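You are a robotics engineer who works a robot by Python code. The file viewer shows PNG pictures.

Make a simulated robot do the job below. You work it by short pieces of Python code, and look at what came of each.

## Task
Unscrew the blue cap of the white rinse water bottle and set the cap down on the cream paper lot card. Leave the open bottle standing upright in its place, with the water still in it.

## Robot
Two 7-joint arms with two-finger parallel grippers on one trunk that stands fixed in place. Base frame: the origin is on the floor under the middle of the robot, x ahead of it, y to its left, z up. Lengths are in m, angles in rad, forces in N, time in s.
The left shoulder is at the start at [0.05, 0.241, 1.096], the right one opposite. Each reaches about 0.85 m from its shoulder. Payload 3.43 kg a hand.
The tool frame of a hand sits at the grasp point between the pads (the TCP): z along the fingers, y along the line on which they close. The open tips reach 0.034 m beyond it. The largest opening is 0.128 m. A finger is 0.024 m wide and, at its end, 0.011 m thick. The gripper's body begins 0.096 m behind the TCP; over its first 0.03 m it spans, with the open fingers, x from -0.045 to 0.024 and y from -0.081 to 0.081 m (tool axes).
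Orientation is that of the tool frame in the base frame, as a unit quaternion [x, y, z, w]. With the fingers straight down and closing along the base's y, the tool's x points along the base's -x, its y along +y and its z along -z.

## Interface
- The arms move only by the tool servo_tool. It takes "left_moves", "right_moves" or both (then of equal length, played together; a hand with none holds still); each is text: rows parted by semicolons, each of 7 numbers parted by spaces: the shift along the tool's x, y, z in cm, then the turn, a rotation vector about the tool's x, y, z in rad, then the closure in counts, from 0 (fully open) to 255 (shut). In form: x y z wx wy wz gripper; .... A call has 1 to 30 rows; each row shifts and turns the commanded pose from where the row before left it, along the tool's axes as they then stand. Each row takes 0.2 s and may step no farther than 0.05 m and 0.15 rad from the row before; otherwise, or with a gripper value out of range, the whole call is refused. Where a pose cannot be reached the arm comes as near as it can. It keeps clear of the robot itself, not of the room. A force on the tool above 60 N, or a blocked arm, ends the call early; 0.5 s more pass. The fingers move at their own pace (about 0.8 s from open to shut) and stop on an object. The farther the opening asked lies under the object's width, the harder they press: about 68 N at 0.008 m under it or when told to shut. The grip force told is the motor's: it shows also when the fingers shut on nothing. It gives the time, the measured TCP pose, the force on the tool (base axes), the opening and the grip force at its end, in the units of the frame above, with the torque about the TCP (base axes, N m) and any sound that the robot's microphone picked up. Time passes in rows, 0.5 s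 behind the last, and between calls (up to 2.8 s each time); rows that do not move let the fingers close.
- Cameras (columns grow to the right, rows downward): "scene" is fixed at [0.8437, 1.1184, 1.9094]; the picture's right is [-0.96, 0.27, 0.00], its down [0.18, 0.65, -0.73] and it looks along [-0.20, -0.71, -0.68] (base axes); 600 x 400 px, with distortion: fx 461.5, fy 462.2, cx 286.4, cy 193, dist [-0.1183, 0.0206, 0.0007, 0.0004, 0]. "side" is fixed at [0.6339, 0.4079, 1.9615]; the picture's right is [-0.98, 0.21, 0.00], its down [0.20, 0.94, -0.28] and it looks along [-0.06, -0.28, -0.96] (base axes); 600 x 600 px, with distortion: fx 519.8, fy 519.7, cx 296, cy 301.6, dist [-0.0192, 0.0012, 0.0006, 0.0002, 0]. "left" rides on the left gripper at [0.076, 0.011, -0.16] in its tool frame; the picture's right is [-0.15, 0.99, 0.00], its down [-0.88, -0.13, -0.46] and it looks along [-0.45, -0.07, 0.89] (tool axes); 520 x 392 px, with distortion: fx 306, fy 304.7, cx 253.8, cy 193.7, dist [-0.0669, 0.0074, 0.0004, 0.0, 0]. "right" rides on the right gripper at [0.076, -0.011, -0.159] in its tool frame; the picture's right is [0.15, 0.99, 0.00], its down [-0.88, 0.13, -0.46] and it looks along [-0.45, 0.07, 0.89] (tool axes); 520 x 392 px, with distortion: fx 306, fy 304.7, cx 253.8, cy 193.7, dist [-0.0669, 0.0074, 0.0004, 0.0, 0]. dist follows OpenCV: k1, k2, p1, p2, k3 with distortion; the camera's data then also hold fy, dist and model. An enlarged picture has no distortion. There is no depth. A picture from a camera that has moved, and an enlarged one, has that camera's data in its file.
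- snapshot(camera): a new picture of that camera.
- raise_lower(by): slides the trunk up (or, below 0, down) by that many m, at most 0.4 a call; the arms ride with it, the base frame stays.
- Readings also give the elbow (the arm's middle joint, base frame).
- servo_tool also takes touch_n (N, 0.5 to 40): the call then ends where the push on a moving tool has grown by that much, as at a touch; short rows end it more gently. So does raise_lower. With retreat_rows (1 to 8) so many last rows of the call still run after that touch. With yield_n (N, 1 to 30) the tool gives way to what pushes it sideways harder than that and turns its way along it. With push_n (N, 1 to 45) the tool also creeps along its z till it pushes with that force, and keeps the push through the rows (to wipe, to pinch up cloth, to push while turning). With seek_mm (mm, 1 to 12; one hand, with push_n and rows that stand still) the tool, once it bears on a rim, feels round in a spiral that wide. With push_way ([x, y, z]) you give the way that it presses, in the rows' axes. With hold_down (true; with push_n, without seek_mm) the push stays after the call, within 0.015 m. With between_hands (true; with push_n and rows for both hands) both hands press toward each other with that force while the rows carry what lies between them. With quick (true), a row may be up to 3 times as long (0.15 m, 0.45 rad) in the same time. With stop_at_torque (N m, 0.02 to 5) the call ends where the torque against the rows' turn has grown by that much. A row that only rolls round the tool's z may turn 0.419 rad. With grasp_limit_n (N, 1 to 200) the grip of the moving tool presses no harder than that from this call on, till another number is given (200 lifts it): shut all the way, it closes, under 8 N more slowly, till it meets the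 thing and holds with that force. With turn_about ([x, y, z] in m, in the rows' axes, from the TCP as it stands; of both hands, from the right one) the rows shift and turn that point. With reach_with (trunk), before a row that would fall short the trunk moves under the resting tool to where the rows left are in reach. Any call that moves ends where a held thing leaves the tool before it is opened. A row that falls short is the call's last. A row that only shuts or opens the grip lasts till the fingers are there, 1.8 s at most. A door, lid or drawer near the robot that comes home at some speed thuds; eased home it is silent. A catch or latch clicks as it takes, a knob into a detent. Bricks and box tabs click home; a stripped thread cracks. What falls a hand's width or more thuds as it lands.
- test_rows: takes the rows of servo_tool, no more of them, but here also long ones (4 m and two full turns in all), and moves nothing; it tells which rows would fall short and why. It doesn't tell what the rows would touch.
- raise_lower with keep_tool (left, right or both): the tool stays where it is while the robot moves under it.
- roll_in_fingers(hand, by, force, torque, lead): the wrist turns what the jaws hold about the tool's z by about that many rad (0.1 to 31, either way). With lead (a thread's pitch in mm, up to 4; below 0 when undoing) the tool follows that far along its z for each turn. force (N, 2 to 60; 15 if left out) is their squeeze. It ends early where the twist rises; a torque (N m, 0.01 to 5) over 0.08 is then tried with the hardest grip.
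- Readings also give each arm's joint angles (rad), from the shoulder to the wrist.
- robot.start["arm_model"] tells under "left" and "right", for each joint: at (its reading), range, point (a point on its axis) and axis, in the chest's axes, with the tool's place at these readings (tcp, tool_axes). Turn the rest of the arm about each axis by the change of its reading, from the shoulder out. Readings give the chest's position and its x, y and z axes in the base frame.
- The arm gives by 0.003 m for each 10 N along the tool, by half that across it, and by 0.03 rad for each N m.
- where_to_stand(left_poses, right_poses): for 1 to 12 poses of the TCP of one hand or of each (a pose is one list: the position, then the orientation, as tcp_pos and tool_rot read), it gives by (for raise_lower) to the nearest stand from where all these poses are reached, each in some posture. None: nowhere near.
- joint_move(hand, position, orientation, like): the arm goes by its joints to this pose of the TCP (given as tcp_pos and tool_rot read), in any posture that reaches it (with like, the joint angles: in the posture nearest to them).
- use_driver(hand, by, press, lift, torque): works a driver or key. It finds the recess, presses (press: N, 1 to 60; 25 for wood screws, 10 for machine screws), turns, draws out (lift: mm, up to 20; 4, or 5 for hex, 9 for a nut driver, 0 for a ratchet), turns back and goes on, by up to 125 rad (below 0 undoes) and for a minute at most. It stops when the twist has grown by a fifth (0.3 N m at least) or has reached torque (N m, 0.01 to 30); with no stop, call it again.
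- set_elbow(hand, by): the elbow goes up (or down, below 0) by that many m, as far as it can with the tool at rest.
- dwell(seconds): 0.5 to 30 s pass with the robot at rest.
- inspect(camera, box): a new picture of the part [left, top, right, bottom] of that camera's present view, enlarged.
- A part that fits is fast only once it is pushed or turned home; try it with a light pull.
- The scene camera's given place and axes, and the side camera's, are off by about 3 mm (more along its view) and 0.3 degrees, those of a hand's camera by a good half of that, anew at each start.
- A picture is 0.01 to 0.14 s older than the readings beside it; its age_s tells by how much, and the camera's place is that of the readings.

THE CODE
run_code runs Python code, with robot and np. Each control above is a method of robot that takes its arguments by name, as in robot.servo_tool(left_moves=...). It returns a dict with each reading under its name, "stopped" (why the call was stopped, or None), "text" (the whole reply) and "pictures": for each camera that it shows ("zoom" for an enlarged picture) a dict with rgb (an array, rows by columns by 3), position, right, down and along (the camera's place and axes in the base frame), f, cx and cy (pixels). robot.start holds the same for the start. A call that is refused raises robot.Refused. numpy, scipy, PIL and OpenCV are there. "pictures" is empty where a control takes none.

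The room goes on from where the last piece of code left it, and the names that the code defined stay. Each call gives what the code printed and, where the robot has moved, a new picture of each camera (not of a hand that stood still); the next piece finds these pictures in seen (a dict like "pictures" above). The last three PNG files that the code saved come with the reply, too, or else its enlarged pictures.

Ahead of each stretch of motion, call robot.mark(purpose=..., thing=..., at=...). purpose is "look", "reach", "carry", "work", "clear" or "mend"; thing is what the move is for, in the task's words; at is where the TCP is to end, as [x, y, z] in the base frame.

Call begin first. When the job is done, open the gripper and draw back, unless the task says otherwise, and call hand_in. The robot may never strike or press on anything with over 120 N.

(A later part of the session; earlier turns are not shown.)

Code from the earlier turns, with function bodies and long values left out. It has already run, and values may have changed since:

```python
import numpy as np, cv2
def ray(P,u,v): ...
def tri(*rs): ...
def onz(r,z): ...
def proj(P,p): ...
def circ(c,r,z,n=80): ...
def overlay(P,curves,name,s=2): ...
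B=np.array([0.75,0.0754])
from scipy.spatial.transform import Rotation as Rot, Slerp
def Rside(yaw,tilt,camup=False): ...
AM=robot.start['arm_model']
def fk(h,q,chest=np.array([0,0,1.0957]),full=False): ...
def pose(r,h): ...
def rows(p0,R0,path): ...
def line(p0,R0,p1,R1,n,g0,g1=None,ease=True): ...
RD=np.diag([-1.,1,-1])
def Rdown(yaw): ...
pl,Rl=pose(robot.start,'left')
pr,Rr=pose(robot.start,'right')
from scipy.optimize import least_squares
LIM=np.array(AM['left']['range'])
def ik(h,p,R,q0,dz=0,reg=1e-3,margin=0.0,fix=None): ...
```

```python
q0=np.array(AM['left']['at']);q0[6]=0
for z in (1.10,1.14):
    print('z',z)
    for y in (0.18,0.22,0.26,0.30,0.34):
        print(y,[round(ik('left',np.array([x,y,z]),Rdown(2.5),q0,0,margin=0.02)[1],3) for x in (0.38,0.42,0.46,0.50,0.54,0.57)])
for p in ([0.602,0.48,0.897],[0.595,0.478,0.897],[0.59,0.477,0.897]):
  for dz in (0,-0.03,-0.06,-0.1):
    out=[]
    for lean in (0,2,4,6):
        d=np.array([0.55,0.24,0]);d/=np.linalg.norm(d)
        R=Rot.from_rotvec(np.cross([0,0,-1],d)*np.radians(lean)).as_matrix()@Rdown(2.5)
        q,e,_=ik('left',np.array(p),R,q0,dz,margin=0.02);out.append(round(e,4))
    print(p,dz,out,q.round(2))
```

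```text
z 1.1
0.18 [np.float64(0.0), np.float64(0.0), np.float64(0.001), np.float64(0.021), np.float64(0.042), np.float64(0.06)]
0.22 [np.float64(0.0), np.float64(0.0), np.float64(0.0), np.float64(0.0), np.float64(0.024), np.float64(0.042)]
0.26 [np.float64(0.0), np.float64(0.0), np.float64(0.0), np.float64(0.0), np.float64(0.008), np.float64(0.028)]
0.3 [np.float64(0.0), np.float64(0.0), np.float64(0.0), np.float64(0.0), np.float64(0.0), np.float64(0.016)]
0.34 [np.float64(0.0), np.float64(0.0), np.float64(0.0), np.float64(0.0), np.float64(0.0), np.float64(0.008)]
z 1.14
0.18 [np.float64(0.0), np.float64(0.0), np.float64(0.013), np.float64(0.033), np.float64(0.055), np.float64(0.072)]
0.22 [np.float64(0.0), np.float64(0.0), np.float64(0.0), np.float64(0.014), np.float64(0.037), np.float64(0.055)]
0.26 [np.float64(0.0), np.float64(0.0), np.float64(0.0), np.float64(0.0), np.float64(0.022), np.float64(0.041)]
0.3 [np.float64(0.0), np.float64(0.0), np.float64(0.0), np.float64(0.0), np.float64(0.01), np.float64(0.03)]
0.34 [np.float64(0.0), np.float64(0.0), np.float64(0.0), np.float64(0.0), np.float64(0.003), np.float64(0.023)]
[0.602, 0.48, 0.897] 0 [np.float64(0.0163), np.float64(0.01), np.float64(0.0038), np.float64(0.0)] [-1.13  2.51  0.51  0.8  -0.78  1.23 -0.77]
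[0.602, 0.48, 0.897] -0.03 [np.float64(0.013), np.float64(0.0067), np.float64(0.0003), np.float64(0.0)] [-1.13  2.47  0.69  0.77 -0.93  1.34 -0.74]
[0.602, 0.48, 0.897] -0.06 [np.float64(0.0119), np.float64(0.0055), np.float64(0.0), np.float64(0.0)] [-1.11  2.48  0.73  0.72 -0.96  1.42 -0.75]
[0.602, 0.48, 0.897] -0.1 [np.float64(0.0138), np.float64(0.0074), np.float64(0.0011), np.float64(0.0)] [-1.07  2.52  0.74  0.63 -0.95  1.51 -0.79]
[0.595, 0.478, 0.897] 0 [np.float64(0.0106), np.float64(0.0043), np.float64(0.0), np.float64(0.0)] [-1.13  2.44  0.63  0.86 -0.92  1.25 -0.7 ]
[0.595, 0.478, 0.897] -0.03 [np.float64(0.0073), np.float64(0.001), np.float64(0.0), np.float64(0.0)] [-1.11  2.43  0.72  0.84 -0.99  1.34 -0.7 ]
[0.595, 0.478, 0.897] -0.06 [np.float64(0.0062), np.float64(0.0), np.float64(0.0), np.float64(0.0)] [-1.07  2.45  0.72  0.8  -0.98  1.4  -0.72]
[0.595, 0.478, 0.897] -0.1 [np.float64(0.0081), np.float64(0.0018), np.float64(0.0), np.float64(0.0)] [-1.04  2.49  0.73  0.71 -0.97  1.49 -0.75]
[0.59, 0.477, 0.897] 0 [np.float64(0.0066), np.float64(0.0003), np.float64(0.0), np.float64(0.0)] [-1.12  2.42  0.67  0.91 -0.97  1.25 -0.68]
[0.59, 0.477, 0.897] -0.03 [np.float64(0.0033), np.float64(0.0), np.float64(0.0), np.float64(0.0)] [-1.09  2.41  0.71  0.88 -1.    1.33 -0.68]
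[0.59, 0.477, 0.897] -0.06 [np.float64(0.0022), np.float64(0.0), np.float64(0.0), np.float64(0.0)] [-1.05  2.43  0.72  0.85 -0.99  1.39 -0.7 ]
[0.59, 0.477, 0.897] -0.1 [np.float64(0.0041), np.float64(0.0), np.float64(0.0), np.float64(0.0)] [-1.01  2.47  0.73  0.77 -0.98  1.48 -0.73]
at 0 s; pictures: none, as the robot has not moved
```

```python
def bez(ctrl,R0,R1,n,g0,g1=None,rot_span=(0,1),ease=0.7):
    g1=g0 if g1 is None else g1
    ctrl=[np.array(c,float) for c in ctrl]
    def b(s):
        c=ctrl
        while len(c)>1: c=[c[i]*(1-s)+c[i+1]*s for i in range(len(c)-1)]
        return c[0]
    ss=np.linspace(0,1,300);P=np.array([b(s) for s in ss]);L=np.r_[0,np.cumsum(np.linalg.norm(np.diff(P,axis=0),axis=1))]
    w=Rot.from_matrix(R0.T@R1).as_rotvec();out=[]
    for i in range(1,n+1):
        s=i/n;s=(1-ease)*s+ease*(1-np.cos(np.pi*s))/2
        u=np.clip((s-rot_span[0])/(rot_span[1]-rot_span[0]),0,1)
        out.append((b(np.interp(s*L[-1],L,ss)),R0@Rot.from_rotvec(w*u).as_matrix(),g0+(g1-g0)*s))
    return out
G=np.array([0.7495,0.0745,0.95]);H=np.array([0.45,0.25,0.975])
for yaw in (25,32):
    RG=Rside(np.radians(yaw),np.radians(25));RH=Rside(np.radians(62),np.radians(25))
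    pre=G-0.11*RG[:,2]
    p1=bez([pr,pr+[0.08,0.03,-0.12],pre-0.12*RG[:,2],pre],Rr,RG,16,0)
    p2=line(pre,RG,G,RG,3,0)
    p3=bez([G,G+[0,0,0.04],G+[-0.15,0.0,0.025],H],RG,RH,10,0)
    print(yaw,robot.test_rows(right_moves=rows(pr,Rr,p1+p2+p3))['text'])
    q=np.array(AM['right']['at'])
    for p,R,g in (p1+p2+p3):
        q,e,el=ik('right',p,R,q,reg=1e-2);print('  ',p.round(3),q.round(2),round(e,4),el.round(2))
# left
c=np.array([0.45,0.25,1.102])
pa=line(pl,Rl,c+[0,0,0.05],RD,3,0)+[(c,RD,0)]+[(c,Rdown(a),0) for a in np.linspace(0,5.2,6)[1:]]+[(c+[0,0,0.04],Rdown(5.2),0)]
d=np.array([0.55,0.24,0]);d/=np.linalg.norm(d)
for lean in (0,2,3,4,5):
    RC=Rot.from_rotvec(np.cross([0,0,-1],d)*np.radians(lean)).as_matrix()@Rdown(3.55)
    K=np.array([0.594,0.477,0.897])
    pb=bez([c+[0,0,0.04],c+[0.03,0.12,0.05],K+[0,0,0.15],K],Rdown(5.2),RC,16,0)
    print(lean,robot.test_rows(left_moves=rows(pl,Rl,pa+pb))['text'])
z=robot.inspect(camera='scene',box=[310,40,430,170])
z=robot.inspect(camera='side',box=[350,0,490,140])
```

```text
25 every row is in reach
   [ 0.362 -0.107  1.284] [ 2.84  0.2  -2.2   1.12 -0.41  1.94 -2.41] 0.0001 [ 0.15 -0.29  1.39]
   [ 0.372 -0.104  1.27 ] [ 2.85  0.22 -2.2   1.19 -0.43  1.86 -2.41] 0.0001 [ 0.15 -0.29  1.38]
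   [ 0.385 -0.098  1.252] [ 2.85  0.25 -2.2   1.28 -0.47  1.74 -2.41] 0.0001 [ 0.15 -0.3   1.38]
   [ 0.401 -0.091  1.231] [ 2.84  0.27 -2.2   1.38 -0.52  1.6  -2.41] 0.0001 [ 0.15 -0.31  1.38]
   [ 0.421 -0.082  1.206] [ 2.83  0.29 -2.21  1.48 -0.58  1.44 -2.4 ] 0.0001 [ 0.15 -0.31  1.38]
   [ 0.443 -0.072  1.18 ] [ 2.82  0.3  -2.23  1.58 -0.65  1.27 -2.38] 0.0002 [ 0.16 -0.32  1.38]
   [ 0.468 -0.061  1.153] [ 2.79  0.3  -2.26  1.67 -0.74  1.09 -2.35] 0.0002 [ 0.17 -0.32  1.37]
   [ 0.493 -0.048  1.126] [ 2.76  0.27 -2.31  1.74 -0.85  0.89 -2.3 ] 0.0002 [ 0.17 -0.31  1.37]
   [ 0.52  -0.035  1.1  ] [ 2.73  0.22 -2.37  1.79 -0.97  0.69 -2.22] 0.0002 [ 0.19 -0.3   1.37]
   [ 0.547 -0.022  1.076] [ 2.71  0.13 -2.47  1.81 -1.1   0.47 -2.1 ] 0.0004 [ 0.19 -0.27  1.37]
   [ 0.572 -0.009  1.055] [ 2.67  0.02 -2.57  1.8  -1.37  0.29 -1.83] 0.0013 [ 0.21 -0.24  1.36]
   [0.596 0.002 1.036] [ 2.5   0.09 -2.47  1.77 -1.9   0.38 -1.46] 0.0016 [ 0.25 -0.26  1.34]
   [0.618 0.013 1.021] [ 2.36  0.14 -2.4   1.73 -2.2   0.47 -1.33] 0.0006 [ 0.28 -0.27  1.3 ]
   [0.636 0.021 1.01 ] [ 2.25  0.16 -2.35  1.68 -2.38  0.52 -1.26] 0.0003 [ 0.3  -0.28  1.28]
   [0.65  0.028 1.002] [ 2.17  0.16 -2.32  1.63 -2.5   0.54 -1.23] 0.0002 [ 0.31 -0.28  1.26]
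   [0.659 0.032 0.996] [ 2.12  0.16 -2.31  1.6  -2.58  0.55 -1.21] 0.0001 [ 0.32 -0.28  1.24]
   [0.684 0.044 0.984] [ 2.05  0.1  -2.32  1.46 -2.56  0.49 -1.23] 0.0001 [ 0.33 -0.26  1.23]
   [0.725 0.063 0.963] [ 1.95 -0.02 -2.36  1.2  -2.5   0.38 -1.28] 0.0004 [ 0.34 -0.22  1.2 ]
   [0.75  0.074 0.95 ] [ 1.88 -0.12 -2.44  1.   -2.39  0.28 -1.34] 0.0005 [ 0.35 -0.19  1.18]
   [0.741 0.075 0.964] [ 1.93 -0.09 -2.43  1.06 -2.4   0.27 -1.34] 0.0001 [ 0.34 -0.2   1.19]
   [0.713 0.079 0.973] [ 1.97 -0.01 -2.35  1.21 -2.5   0.32 -1.32] 0.0003 [ 0.34 -0.22  1.2 ]
   [0.676 0.089 0.977] [ 1.99  0.06 -2.27  1.38 -2.6   0.37 -1.3 ] 0.0003 [ 0.34 -0.25  1.21]
   [0.632 0.106 0.978] [ 2.01  0.11 -2.21  1.53 -2.68  0.42 -1.29] 0.0002 [ 0.34 -0.26  1.22]
   [0.588 0.13  0.977] [ 2.01  0.13 -2.16  1.65 -2.74  0.45 -1.28] 0.0001 [ 0.33 -0.26  1.22]
   [0.546 0.159 0.976] [ 2.01  0.11 -2.12  1.72 -2.77  0.47 -1.28] 0.0001 [ 0.34 -0.26  1.22]
   [0.51  0.188 0.976] [ 2.    0.07 -2.09  1.75 -2.79  0.48 -1.28] 0.0 [ 0.34 -0.24  1.22]
   [0.481 0.216 0.975] [ 2.    0.01 -2.06  1.76 -2.79  0.47 -1.28] 0.0 [ 0.34 -0.23  1.22]
   [0.461 0.237 0.975] [ 2.   -0.03 -2.04  1.74 -2.79  0.46 -1.29] 0.0 [ 0.34 -0.21  1.22]
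   [0.45  0.25  0.975] [ 2.   -0.06 -2.03  1.73 -2.79  0.45 -1.29] 0.0 [ 0.33 -0.2   1.21]
32 every row is in reach
   [ 0.362 -0.108  1.284] [ 2.84  0.2  -2.2   1.12 -0.41  1.94 -2.41] 0.0001 [ 0.15 -0.29  1.39]
   [ 0.372 -0.104  1.27 ] [ 2.84  0.23 -2.2   1.19 -0.43  1.85 -2.42] 0.0001 [ 0.15 -0.29  1.38]
   [ 0.385 -0.099  1.252] [ 2.84  0.25 -2.2   1.28 -0.47  1.74 -2.42] 0.0001 [ 0.15 -0.3   1.38]
   [ 0.402 -0.093  1.231] [ 2.84  0.29 -2.2   1.38 -0.52  1.6  -2.43] 0.0001 [ 0.15 -0.31  1.38]
   [ 0.423 -0.086  1.206] [ 2.82  0.31 -2.21  1.49 -0.58  1.44 -2.43] 0.0001 [ 0.15 -0.32  1.38]
   [ 0.446 -0.077  1.18 ] [ 2.8   0.33 -2.23  1.59 -0.65  1.27 -2.43] 0.0002 [ 0.16 -0.33  1.37]
   [ 0.471 -0.068  1.153] [ 2.77  0.34 -2.25  1.67 -0.75  1.08 -2.41] 0.0002 [ 0.17 -0.33  1.37]
   [ 0.498 -0.057  1.126] [ 2.73  0.34 -2.3   1.74 -0.85  0.89 -2.39] 0.0002 [ 0.18 -0.33  1.36]
   [ 0.526 -0.046  1.1  ] [ 2.69  0.31 -2.36  1.79 -0.98  0.68 -2.34] 0.0002 [ 0.19 -0.32  1.36]
   [ 0.553 -0.035  1.076] [ 2.65  0.24 -2.45  1.81 -1.11  0.47 -2.25] 0.0003 [ 0.21 -0.3   1.36]
   [ 0.58  -0.023  1.055] [ 2.62  0.13 -2.57  1.79 -1.28  0.24 -2.09] 0.0009 [ 0.22 -0.27  1.36]
   [ 0.604 -0.012  1.036] [ 2.44  0.22 -2.45  1.76 -1.85  0.32 -1.71] 0.002 [ 0.26 -0.3   1.32]
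   [ 0.625 -0.001  1.021] [ 2.28  0.29 -2.33  1.71 -2.17  0.4  -1.58] 0.0007 [ 0.29 -0.31  1.28]
   [0.643 0.008 1.01 ] [ 2.15  0.31 -2.26  1.66 -2.36  0.43 -1.53] 0.0003 [ 0.31 -0.32  1.25]
   [0.656 0.016 1.002] [ 2.06  0.31 -2.21  1.61 -2.48  0.43 -1.51] 0.0002 [ 0.32 -0.32  1.23]
   [0.665 0.022 0.996] [ 2.01  0.31 -2.18  1.58 -2.56  0.43 -1.49] 0.0001 [ 0.33 -0.32  1.21]
   [0.688 0.036 0.984] [ 1.95  0.23 -2.19  1.44 -2.55  0.38 -1.51] 0.0001 [ 0.34 -0.3   1.2 ]
   [0.726 0.06  0.963] [ 1.88  0.08 -2.24  1.18 -2.47  0.27 -1.54] 0.0004 [ 0.35 -0.25  1.18]
   [0.75  0.074 0.95 ] [ 1.84 -0.04 -2.35  0.98 -2.37  0.17 -1.55] 0.0006 [ 0.35 -0.22  1.16]
   [0.741 0.075 0.964] [ 1.88 -0.02 -2.35  1.03 -2.36  0.15 -1.55] 0.0001 [ 0.35 -0.22  1.18]
   [0.713 0.079 0.973] [ 1.91  0.06 -2.27  1.19 -2.44  0.21 -1.55] 0.0004 [ 0.35 -0.24  1.19]
   [0.676 0.089 0.977] [ 1.93  0.14 -2.18  1.36 -2.54  0.28 -1.54] 0.0003 [ 0.34 -0.27  1.19]
   [0.632 0.106 0.978] [ 1.93  0.19 -2.12  1.51 -2.61  0.35 -1.52] 0.0002 [ 0.34 -0.28  1.19]
   [0.588 0.13  0.977] [ 1.93  0.2  -2.07  1.63 -2.66  0.41 -1.51] 0.0001 [ 0.34 -0.28  1.19]
   [0.546 0.159 0.976] [ 1.92  0.17 -2.03  1.71 -2.69  0.45 -1.5 ] 0.0001 [ 0.34 -0.28  1.19]
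   [0.51  0.188 0.976] [ 1.92  0.12 -2.    1.75 -2.7   0.48 -1.49] 0.0 [ 0.34 -0.26  1.19]
   [0.481 0.216 0.975] [ 1.91  0.06 -1.98  1.75 -2.7   0.49 -1.49] 0.0 [ 0.35 -0.24  1.19]
   [0.461 0.237 0.975] [ 1.91  0.01 -1.96  1.74 -2.7   0.49 -1.49] 0.0 [ 0.34 -0.23  1.19]
   [0.45  0.25  0.975] [ 1.91 -0.02 -1.95  1.73 -2.69  0.49 -1.49] 0.0 [ 0.34 -0.22  1.19]
0 left hand would fall short: row 25, 26 (row 25: joint 1, 2 at its end (1 is at the shoulder); short by 0.008 m and 0.035 rad; another posture of the arm reaches the last pose; with reach_with the robot looks for a place from which the rows are in reach)
2 every row is in reach
3 every row is in reach
4 every row is in reach
5 every row is in reach
at 0 s; pictures: scene, side, 036_zoom.png, 037_zoom.png
```

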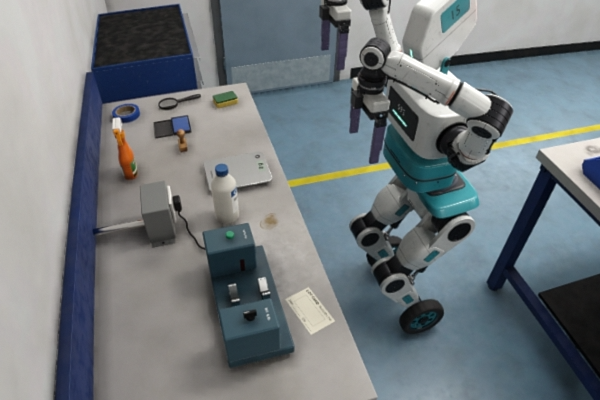

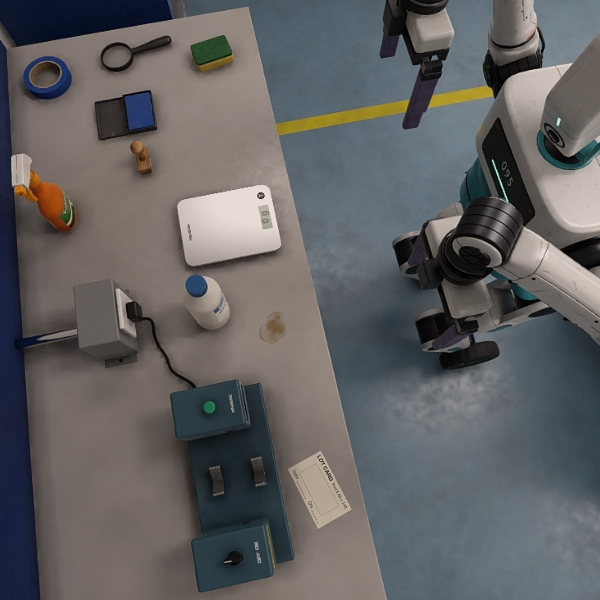

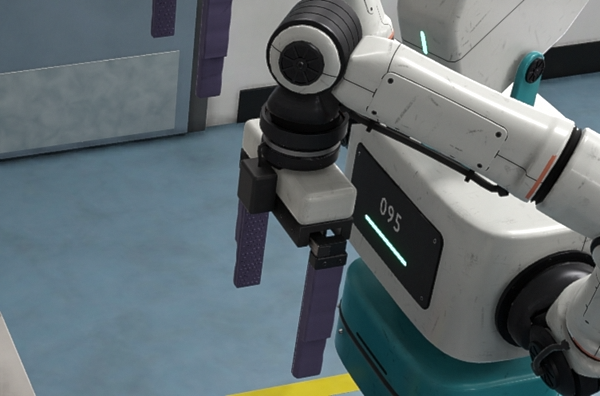

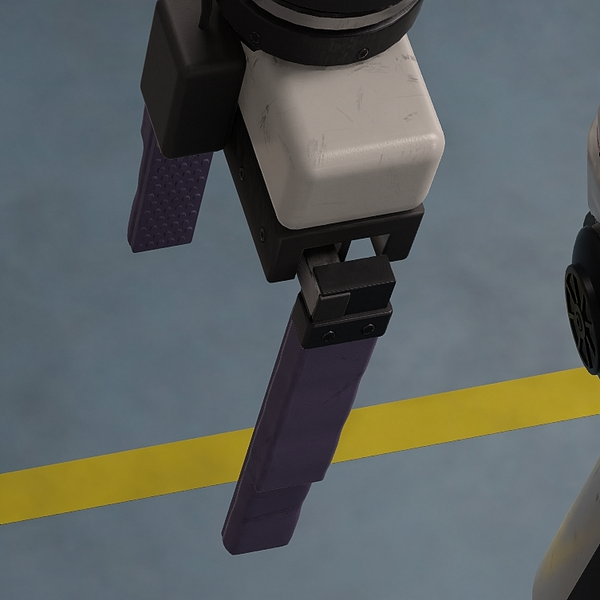

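```python
RG=Rside(np.radians(24),np.radians(25));RH=Rside(np.radians(60),np.radians(25))
pre=G-0.10*RG[:,2]
p1=bez([pr,pr+[0.08,0.03,-0.12],pre-0.12*RG[:,2],pre],Rr,RG,18,0)
t=robot.test_rows(right_moves=rows(pr,Rr,p1))['text'];print(t)
assert 'every row' in t
robot.mark(purpose='reach',thing='white rinse water bottle',at=[float(x) for x in G])
r=robot.servo_tool(right_moves=rows(pr,Rr,p1));print(r['text']);print(pre)
```

```text
every row is in reach
clock: 4.1
left_tcp_pos: [0.3812, 0.221, 1.2025]
left_tool_rot: [0.0, 1.0, 0.0, 0.0]
left_ft_force: [0.0, 0.2, -0.6]
left_moment: [0.03, 0.03, -0.01]
left_grip_width: 0.1281
left_grip_force: 0.0
left_joint angles: [-0.37, 2.56, 0.949, 1.482, -0.663, 1.848, -2.429]
left_elbow: [0.1568, 0.3984, 1.3408]
right_tcp_pos: [0.6659, 0.0356, 0.9914]
right_tool_rot: [-0.177, 0.824, 0.112, 0.526]
right_ft_force: [0.8, 0.3, 0.6]
right_moment: [0.02, 0.02, -0.03]
right_grip_width: 0.1281
right_grip_force: 0.0
right_joint angles: [1.993, 0.213, -2.154, 1.559, -2.525, 0.627, -1.419]
right_elbow: [0.3343, -0.2939, 1.2086]
right joints allow a turn about the tool's z of: [5.585, -2.269]
trunk travel left (down, up): [-0.267, 0.134]
chest position: [0.0001, -0.0003, 1.0952]
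chest axes: [[1.0, 0.0, 0.0001], [0.0, 1.0, 0.0001], [-0.0001, -0.0001, 1.0]]
[0.6667 0.0376 0.9923]
at 4 s; pictures: scene, right, side
```

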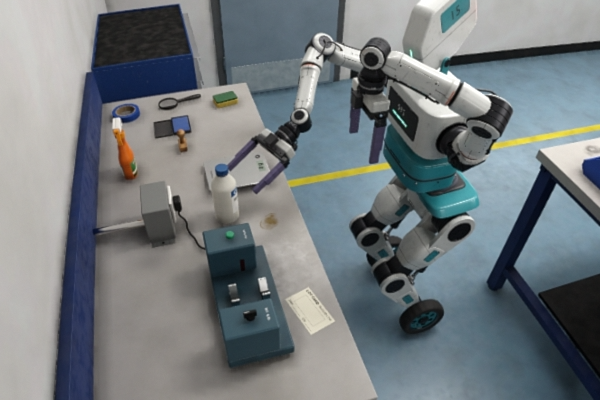

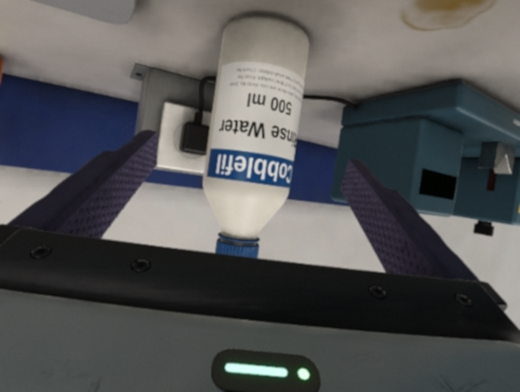

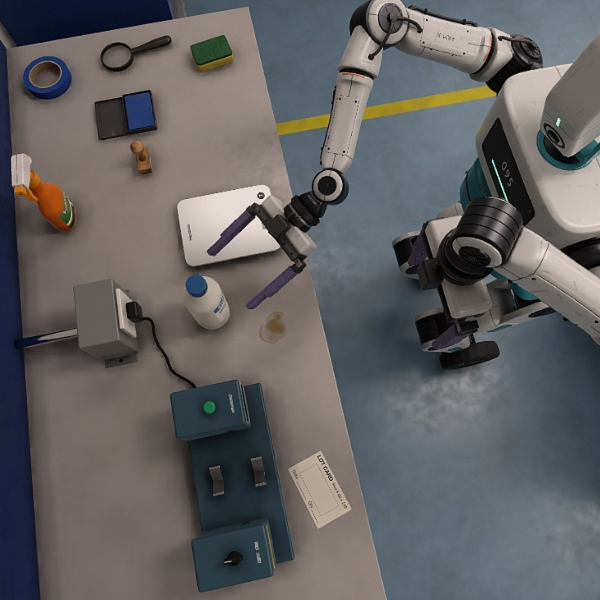

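```python
PR=seen['right']
ZR=robot.inspect(camera='right',box=[100,0,420,270])['pictures']['zoom']
ZR2=robot.inspect(camera='right',box=[195,205,285,272])['pictures']['zoom']
ZS=robot.inspect(camera='side',box=[170,200,310,340])['pictures']['zoom']
def fingers(r,h):
    p,R=pose(r,h);w=r[h+'_grip_width']/2;out=[]
    for s in (-1,1):
        out.append(np.array([p+R@np.array(v) for v in [(-0.012,s*w,-0.03),(-0.012,s*w,0.034),(0.012,s*w,0.034),(0.012,s*w,-0.03)]]))
    return out
cv_=[circ(B,0.019,1.0594),circ(B,0.019,1.042),circ(B,0.0375,1.0),circ(B,0.0375,0.868)]+fingers(r,'right')
overlay(ZR,cv_,'a.png');overlay(ZR2,cv_,'b.png');overlay(ZS,cv_,'c.png')
```

```text
at 4 s; pictures: a.png, b.png, c.png
```

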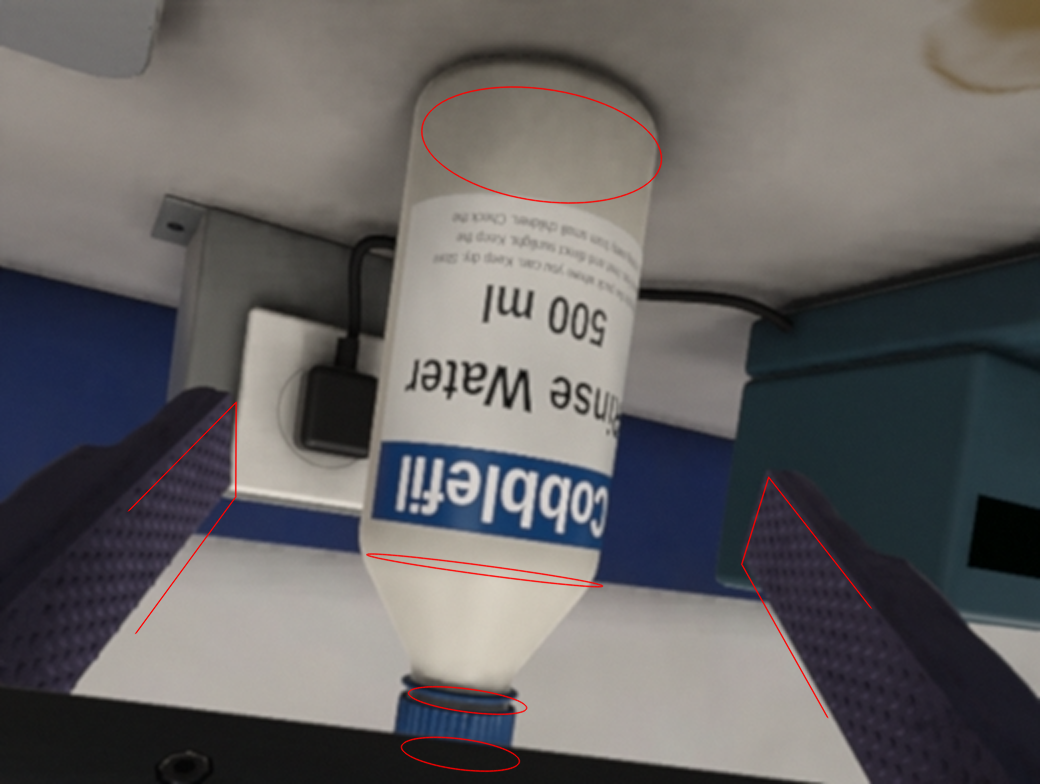

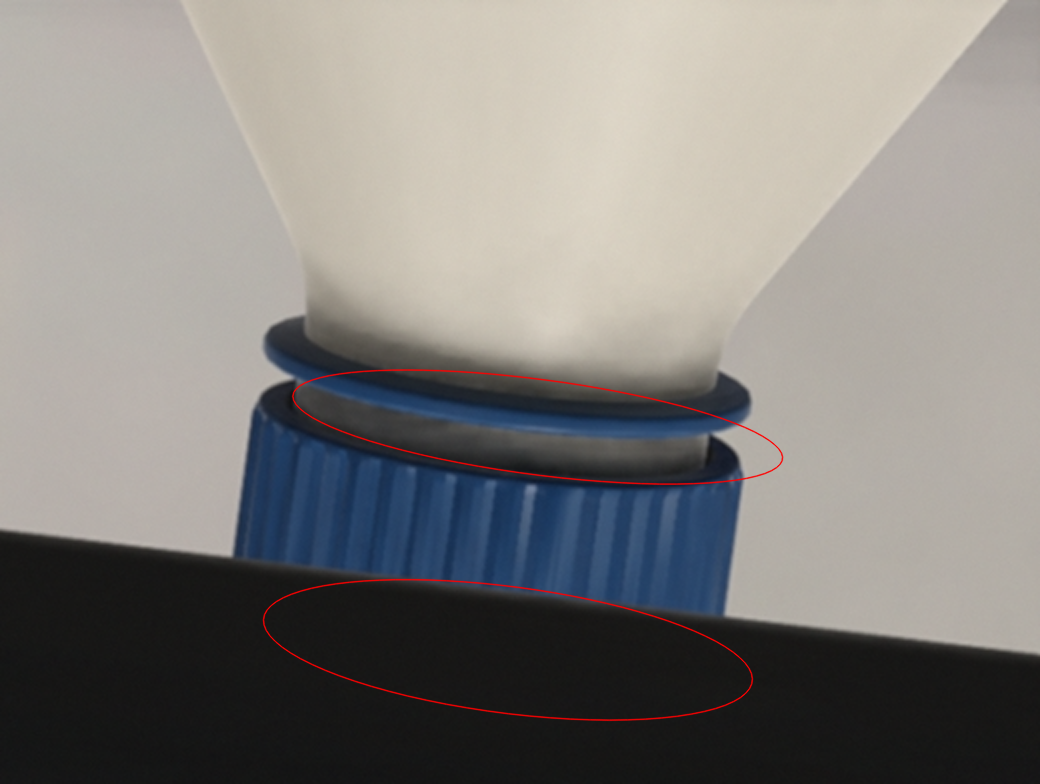

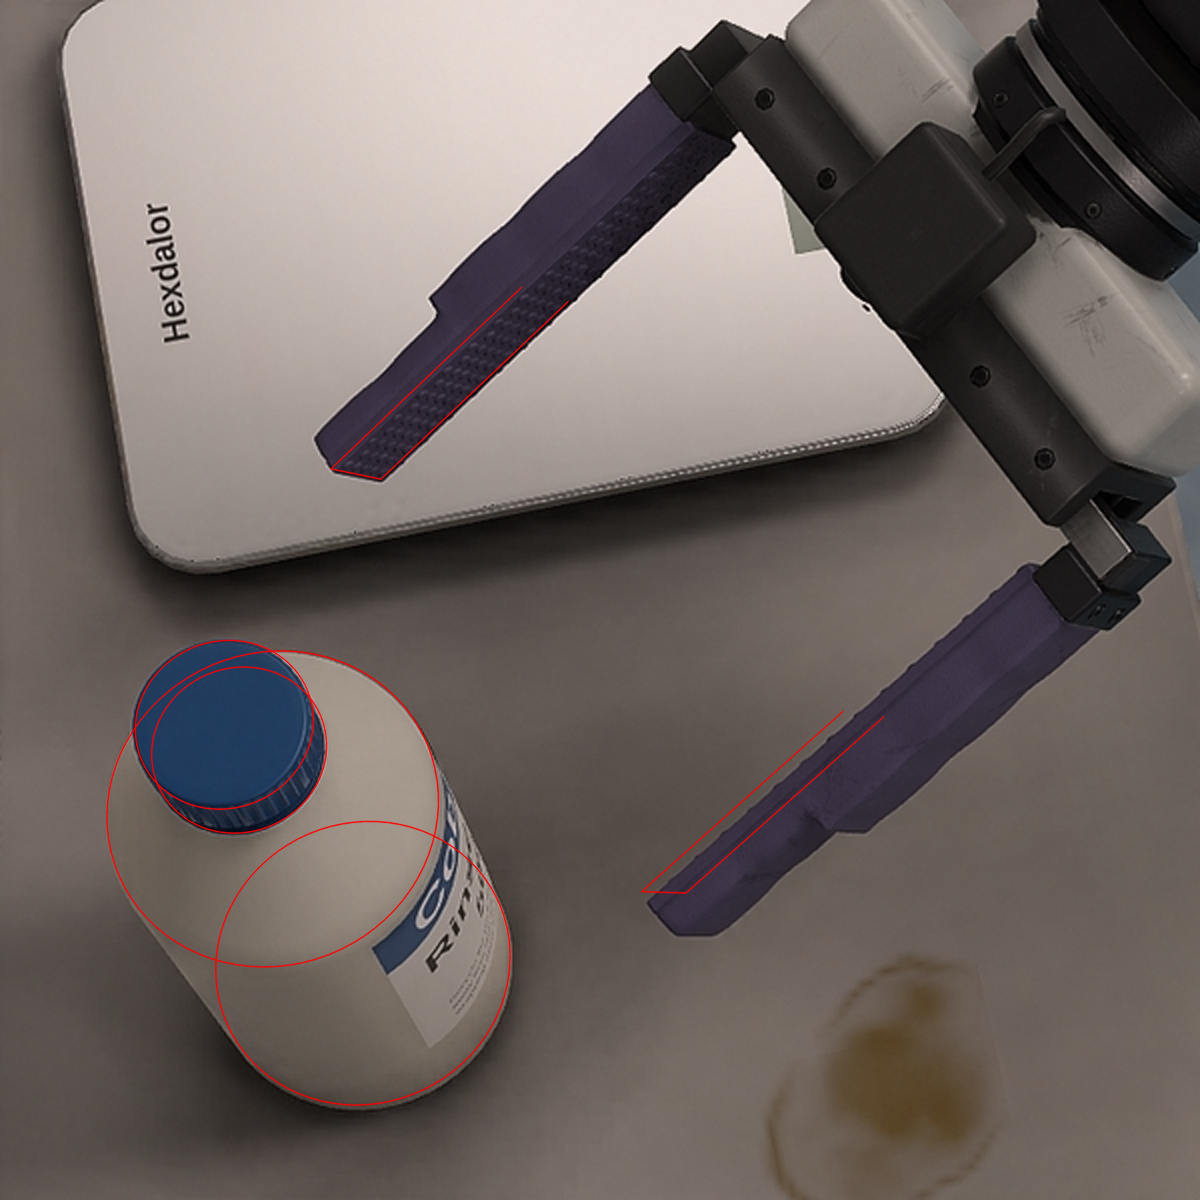

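```python
G=np.array([0.7512,0.0738,0.948])
p2=line(pre,RG,G,RG,6,0,50)+[(G,RG,255)]
r=robot.servo_tool(right_moves=rows(pre,RG,p2),grasp_limit_n=40);print(r['text'])
rG=r
```

```text
clock: 7.0
left_tcp_pos: [0.3813, 0.221, 1.2024]
left_tool_rot: [0.0, 1.0, 0.0, 0.0]
left_ft_force: [0.6, 0.0, -0.9]
left_moment: [0.01, 0.0, -0.02]
left_grip_width: 0.1281
left_grip_force: 0.1
left_joint angles: [-0.37, 2.559, 0.949, 1.487, -0.663, 1.845, -2.428]
left_elbow: [0.1579, 0.3987, 1.3445]
right_tcp_pos: [0.7521, 0.0728, 0.9476]
right_tool_rot: [-0.176, 0.826, 0.11, 0.525]
right_ft_force: [-0.2, 0.5, -0.6]
right_moment: [0.03, 0.0, 0.01]
right_grip_width: 0.0728
right_grip_force: 40.5
right_joint angles: [1.775, -0.037, -2.19, 0.981, -2.346, 0.4, -1.646]
right_elbow: [0.3555, -0.2131, 1.1473]
right joints allow a turn about the tool's z of: [5.76, -1.745]
trunk travel left (down, up): [-0.267, 0.134]
chest position: [-0.0014, 0.0003, 1.0972]
chest axes: [[1.0, 0.0, 0.0], [0.0, 1.0, 0.0], [0.0, 0.0, 1.0]]
at 7 s; pictures: scene, right, side
```

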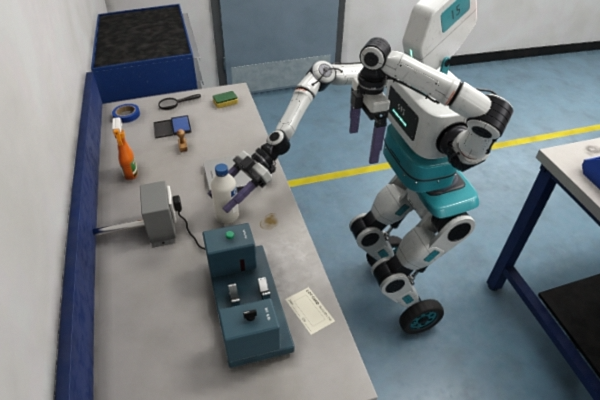

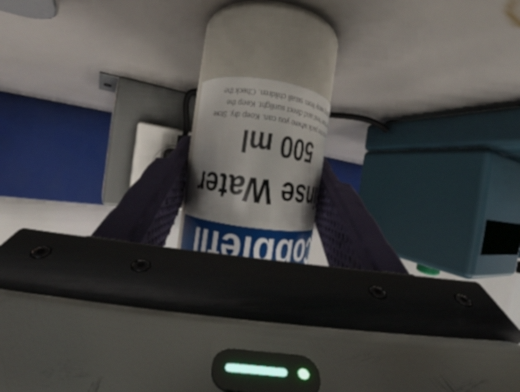

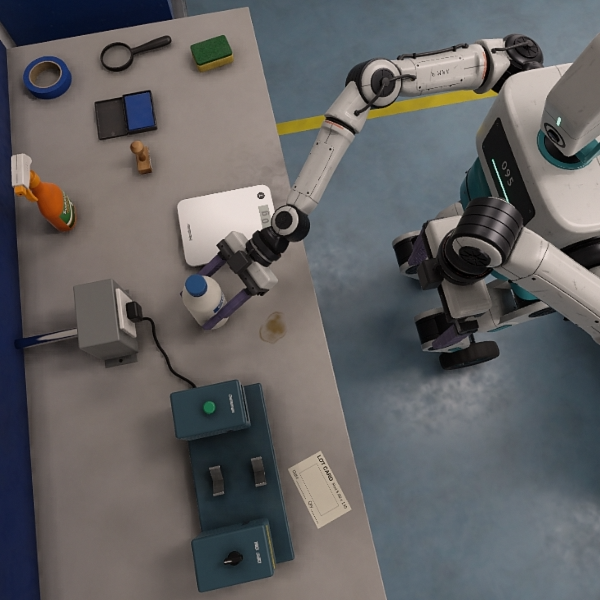

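```python
PRG=seen['right']
H=np.array([0.45,0.25,0.975])
p3=bez([G,G+[0,0,0.045],G+[-0.03,-0.005,0.03],G+[-0.2,0.02,0.027],H],RG,RH,16,255)
LP=np.array([0.45,0.25,1.147]);RL0=Rdown(-0.2)
l3=line(pl,Rl,LP,RL0,16,0,120)
t=robot.test_rows(right_moves=rows(G,RG,p3),left_moves=rows(pl,Rl,l3))['text'];print(t)
print([p.round(3) for p,_,_ in p3[:5]])
assert 'every row' in t
robot.mark(purpose='carry',thing='white rinse water bottle',at=[float(x) for x in H])
r=robot.servo_tool(right_moves=rows(G,RG,p3),left_moves=rows(pl,Rl,l3));print(r['text'])
```

```text
every row is in reach
[array([0.75 , 0.074, 0.958]), array([0.743, 0.074, 0.97 ]), array([0.726, 0.075, 0.977]), array([0.702, 0.08 , 0.979]), array([0.676, 0.086, 0.979])]
clock: 10.7
left_tcp_pos: [0.4512, 0.2488, 1.1474]
left_tool_rot: [0.1, 0.995, -0.002, -0.001]
left_ft_force: [0.5, 0.8, 0.3]
left_moment: [0.03, 0.01, 0.0]
left_grip_width: 0.069
left_grip_force: 0.0
left_joint angles: [-0.579, 2.527, 0.967, 1.396, -0.829, 1.775, -2.728]
left_elbow: [0.2031, 0.4082, 1.3081]
right_tcp_pos: [0.4509, 0.2523, 0.9748]
right_tool_rot: [-0.422, 0.731, 0.268, 0.464]
right_ft_force: [0.1, 0.5, -4.1]
right_moment: [0.0, 0.01, 0.0]
right_grip_width: 0.0728
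right_grip_force: 39.6
right_joint angles: [1.888, -0.028, -1.923, 1.737, -2.658, 0.555, -1.525]
right_elbow: [0.3419, -0.2141, 1.1851]
left joints allow a turn about the tool's z of: [0.349, -5.76]
right joints allow a turn about the tool's z of: [3.665, -1.92]
trunk travel left (down, up): [-0.267, 0.134]
chest position: [0.0003, 0.0004, 1.0947]
chest axes: [[1.0, 0.0, -0.0002], [0.0, 1.0, -0.0002], [0.0002, 0.0002, 1.0]]
at 11 s; pictures: scene, right, left, side
```

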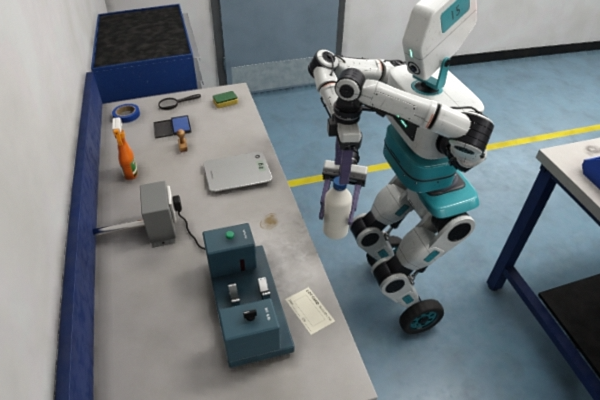

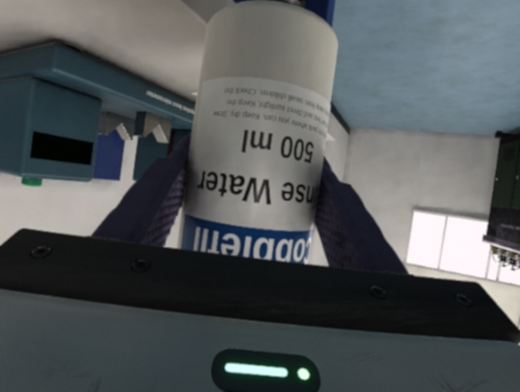

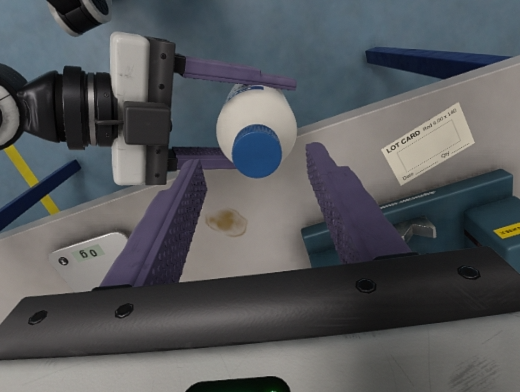

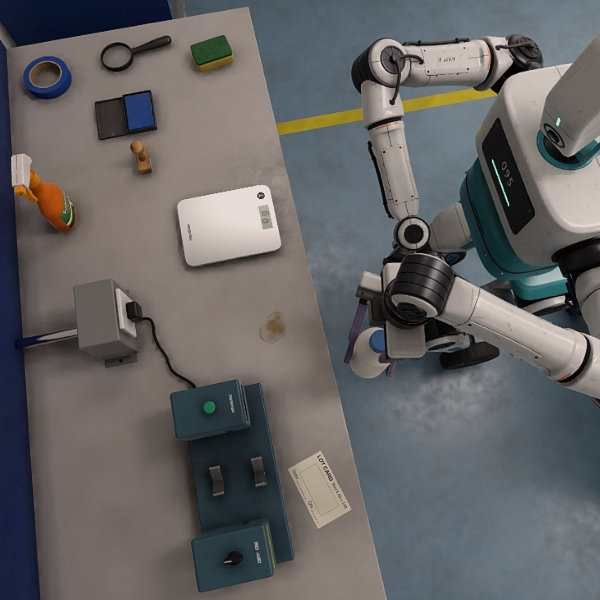

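```python
rH=r
ZL=robot.inspect(camera='left',box=[180,95,340,215])['pictures']['zoom']
ZC=robot.inspect(camera='scene',box=[295,140,395,207])['pictures']['zoom']
ZS=robot.inspect(camera='side',box=[325,295,425,395])['pictures']['zoom']
ZK=robot.inspect(camera='left',box=[370,95,490,190])['pictures']['zoom']
c=np.array([0.4505,0.2523]);zt=1.084
cv_=[circ(c,0.019,zt),circ(c,0.019,zt-0.017)]+fingers(r,'left')
overlay(ZL,cv_,'a.png');overlay(ZC,cv_,'b.png');overlay(ZS,cv_,'c.png')
```

```text
at 11 s; pictures: a.png, b.png, c.png
```

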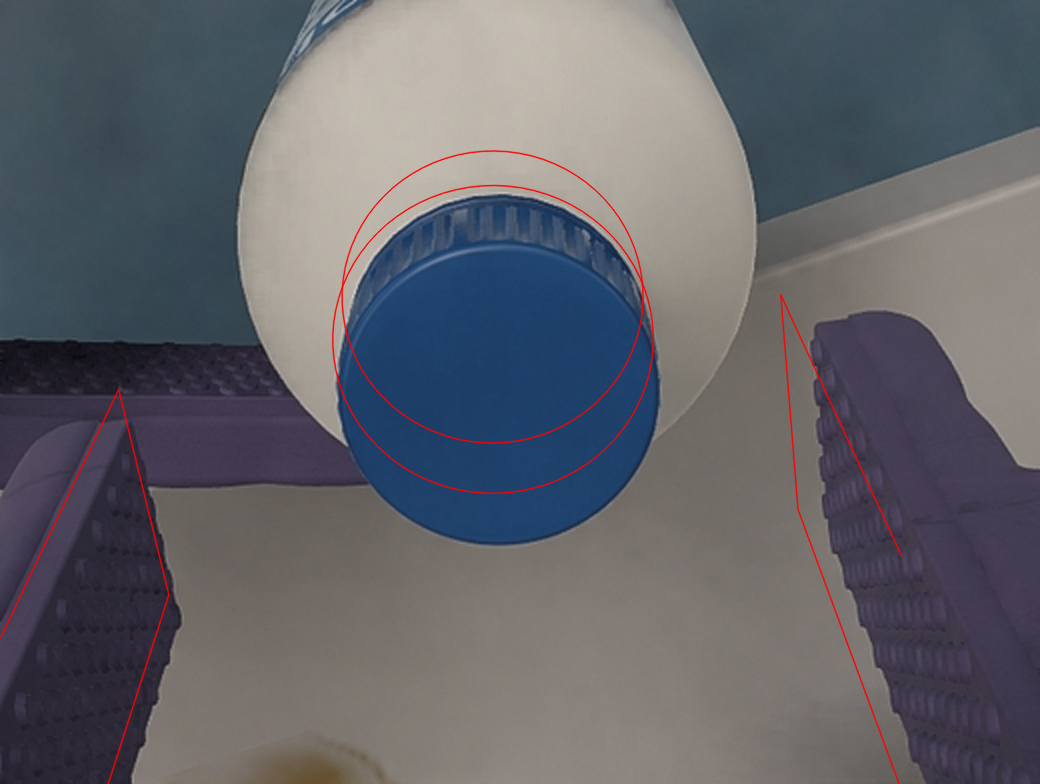

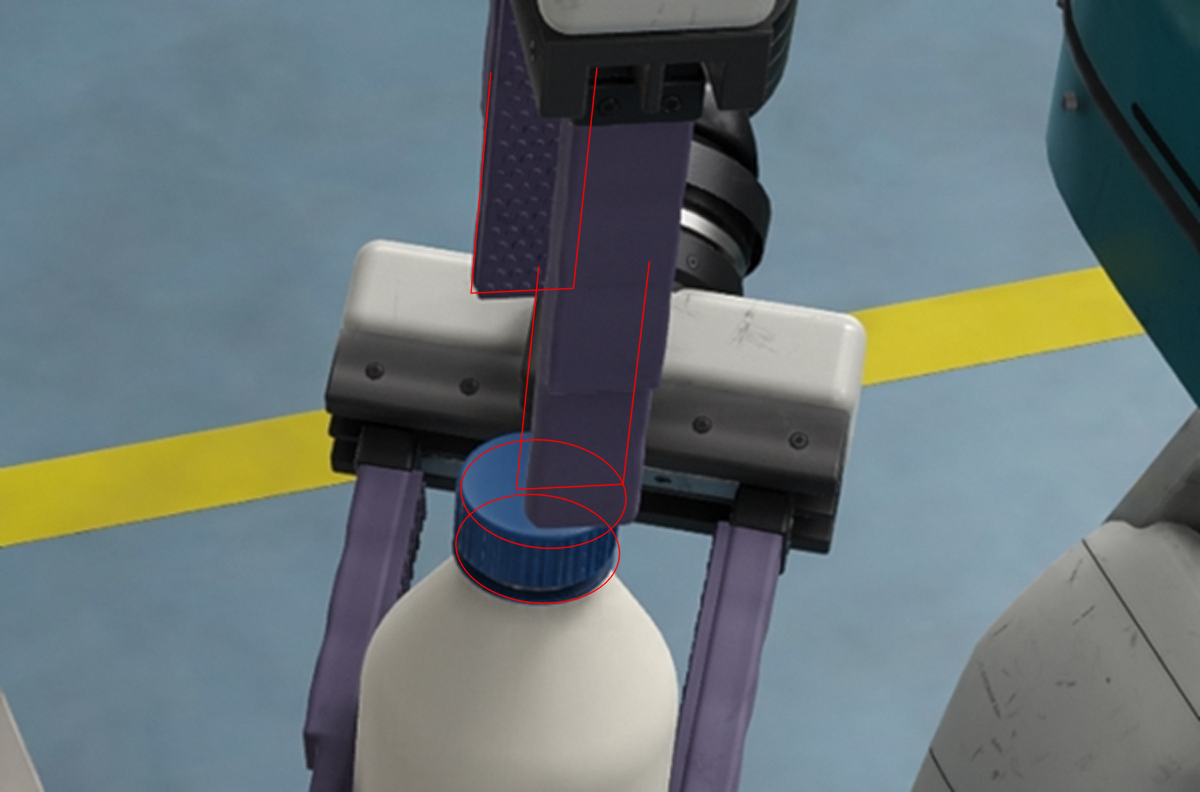

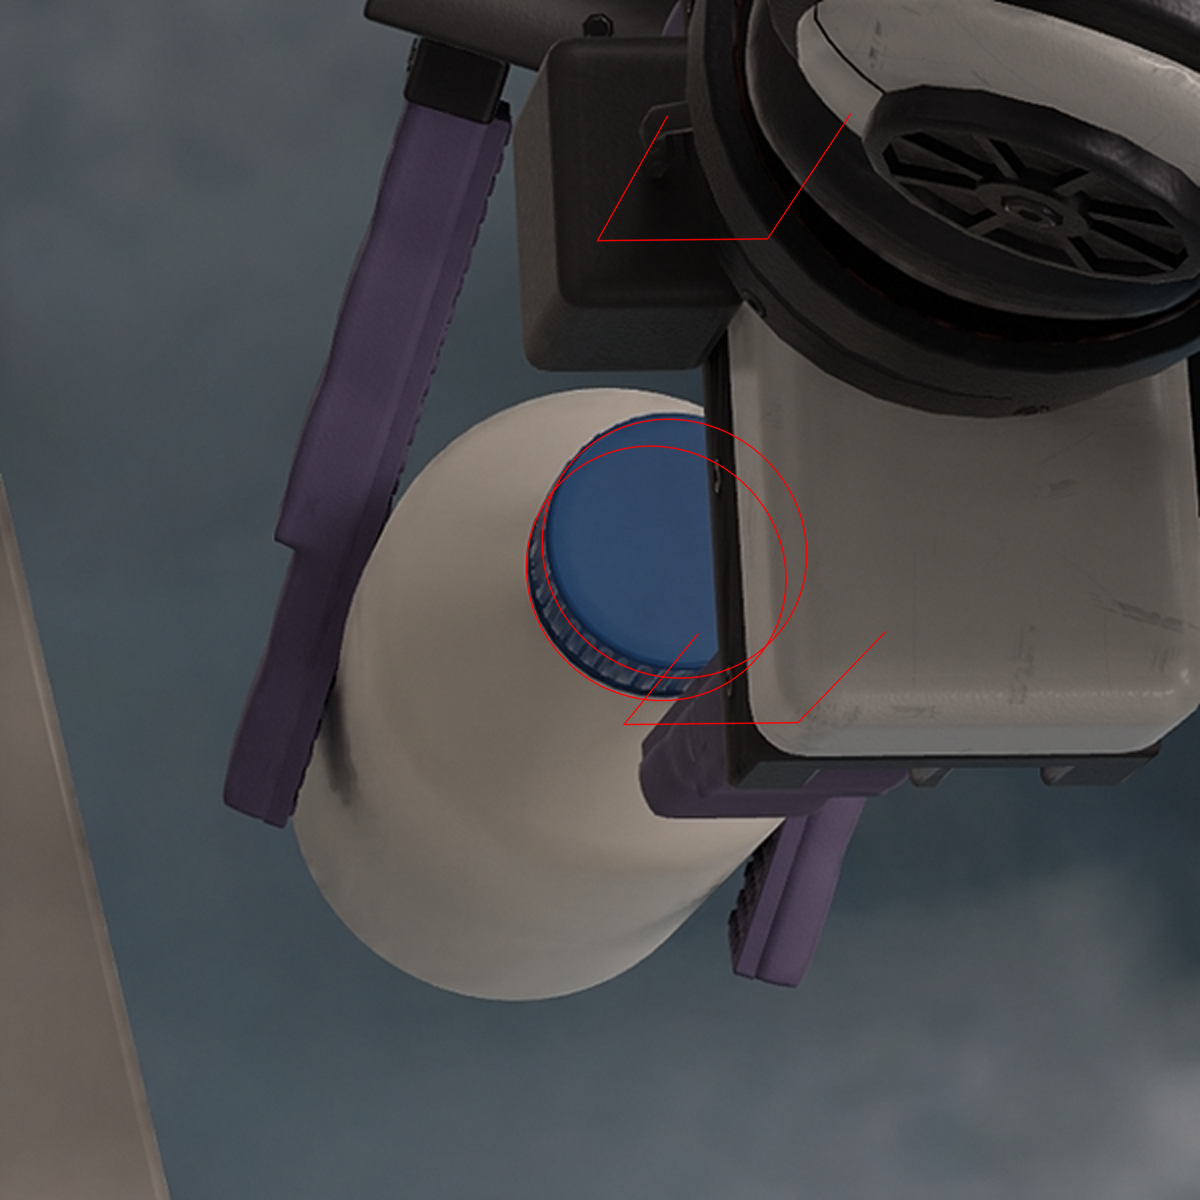

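```python
LG=LP+[0.001,0.0012,-0.040]
robot.mark(purpose='reach',thing='blue cap',at=[float(x) for x in LG])
r=robot.servo_tool(left_moves=rows(LP,RL0,line(LP,RL0,LG,RL0,4,120,155)));print(r['text'])
ZL=robot.inspect(camera='left',box=[180,115,340,235])['pictures']['zoom']
ZC=robot.inspect(camera='scene',box=[295,140,395,207])['pictures']['zoom']
c=np.array([0.4522,0.250]);zt=1.0867
cv_=[circ(c,0.019,zt),circ(c,0.019,zt-0.017)]+fingers(r,'left')
overlay(ZL,cv_,'a.png');overlay(ZC,cv_,'b.png')
```

```text
clock: 11.8
left_tcp_pos: [0.4502, 0.2516, 1.1078]
left_tool_rot: [0.1, 0.995, -0.001, 0.0]
left_ft_force: [-0.1, -0.6, -1.2]
left_moment: [0.0, 0.01, 0.0]
left_grip_width: 0.05
left_grip_force: 0.0
left_joint angles: [-0.63, 2.471, 0.976, 1.51, -0.885, 1.695, -2.679]
left_elbow: [0.2074, 0.4213, 1.2918]
right_tcp_pos: [0.4511, 0.2519, 0.9746]
right_tool_rot: [-0.422, 0.731, 0.268, 0.464]
right_ft_force: [-0.1, -0.3, -3.9]
right_moment: [0.04, -0.01, -0.05]
right_grip_width: 0.0728
right_grip_force: 39.6
right_joint angles: [1.887, -0.026, -1.923, 1.737, -2.66, 0.555, -1.525]
right_elbow: [0.3419, -0.2141, 1.1851]
left joints allow a turn about the tool's z of: [0.349, -5.76]
trunk travel left (down, up): [-0.267, 0.134]
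chest position: [0.0004, 0.0005, 1.0951]
chest axes: [[1.0, 0.0, -0.0003], [0.0, 1.0, -0.0002], [0.0003, 0.0002, 1.0]]
at 12 s; pictures: scene, left, side, a.png, b.png
```

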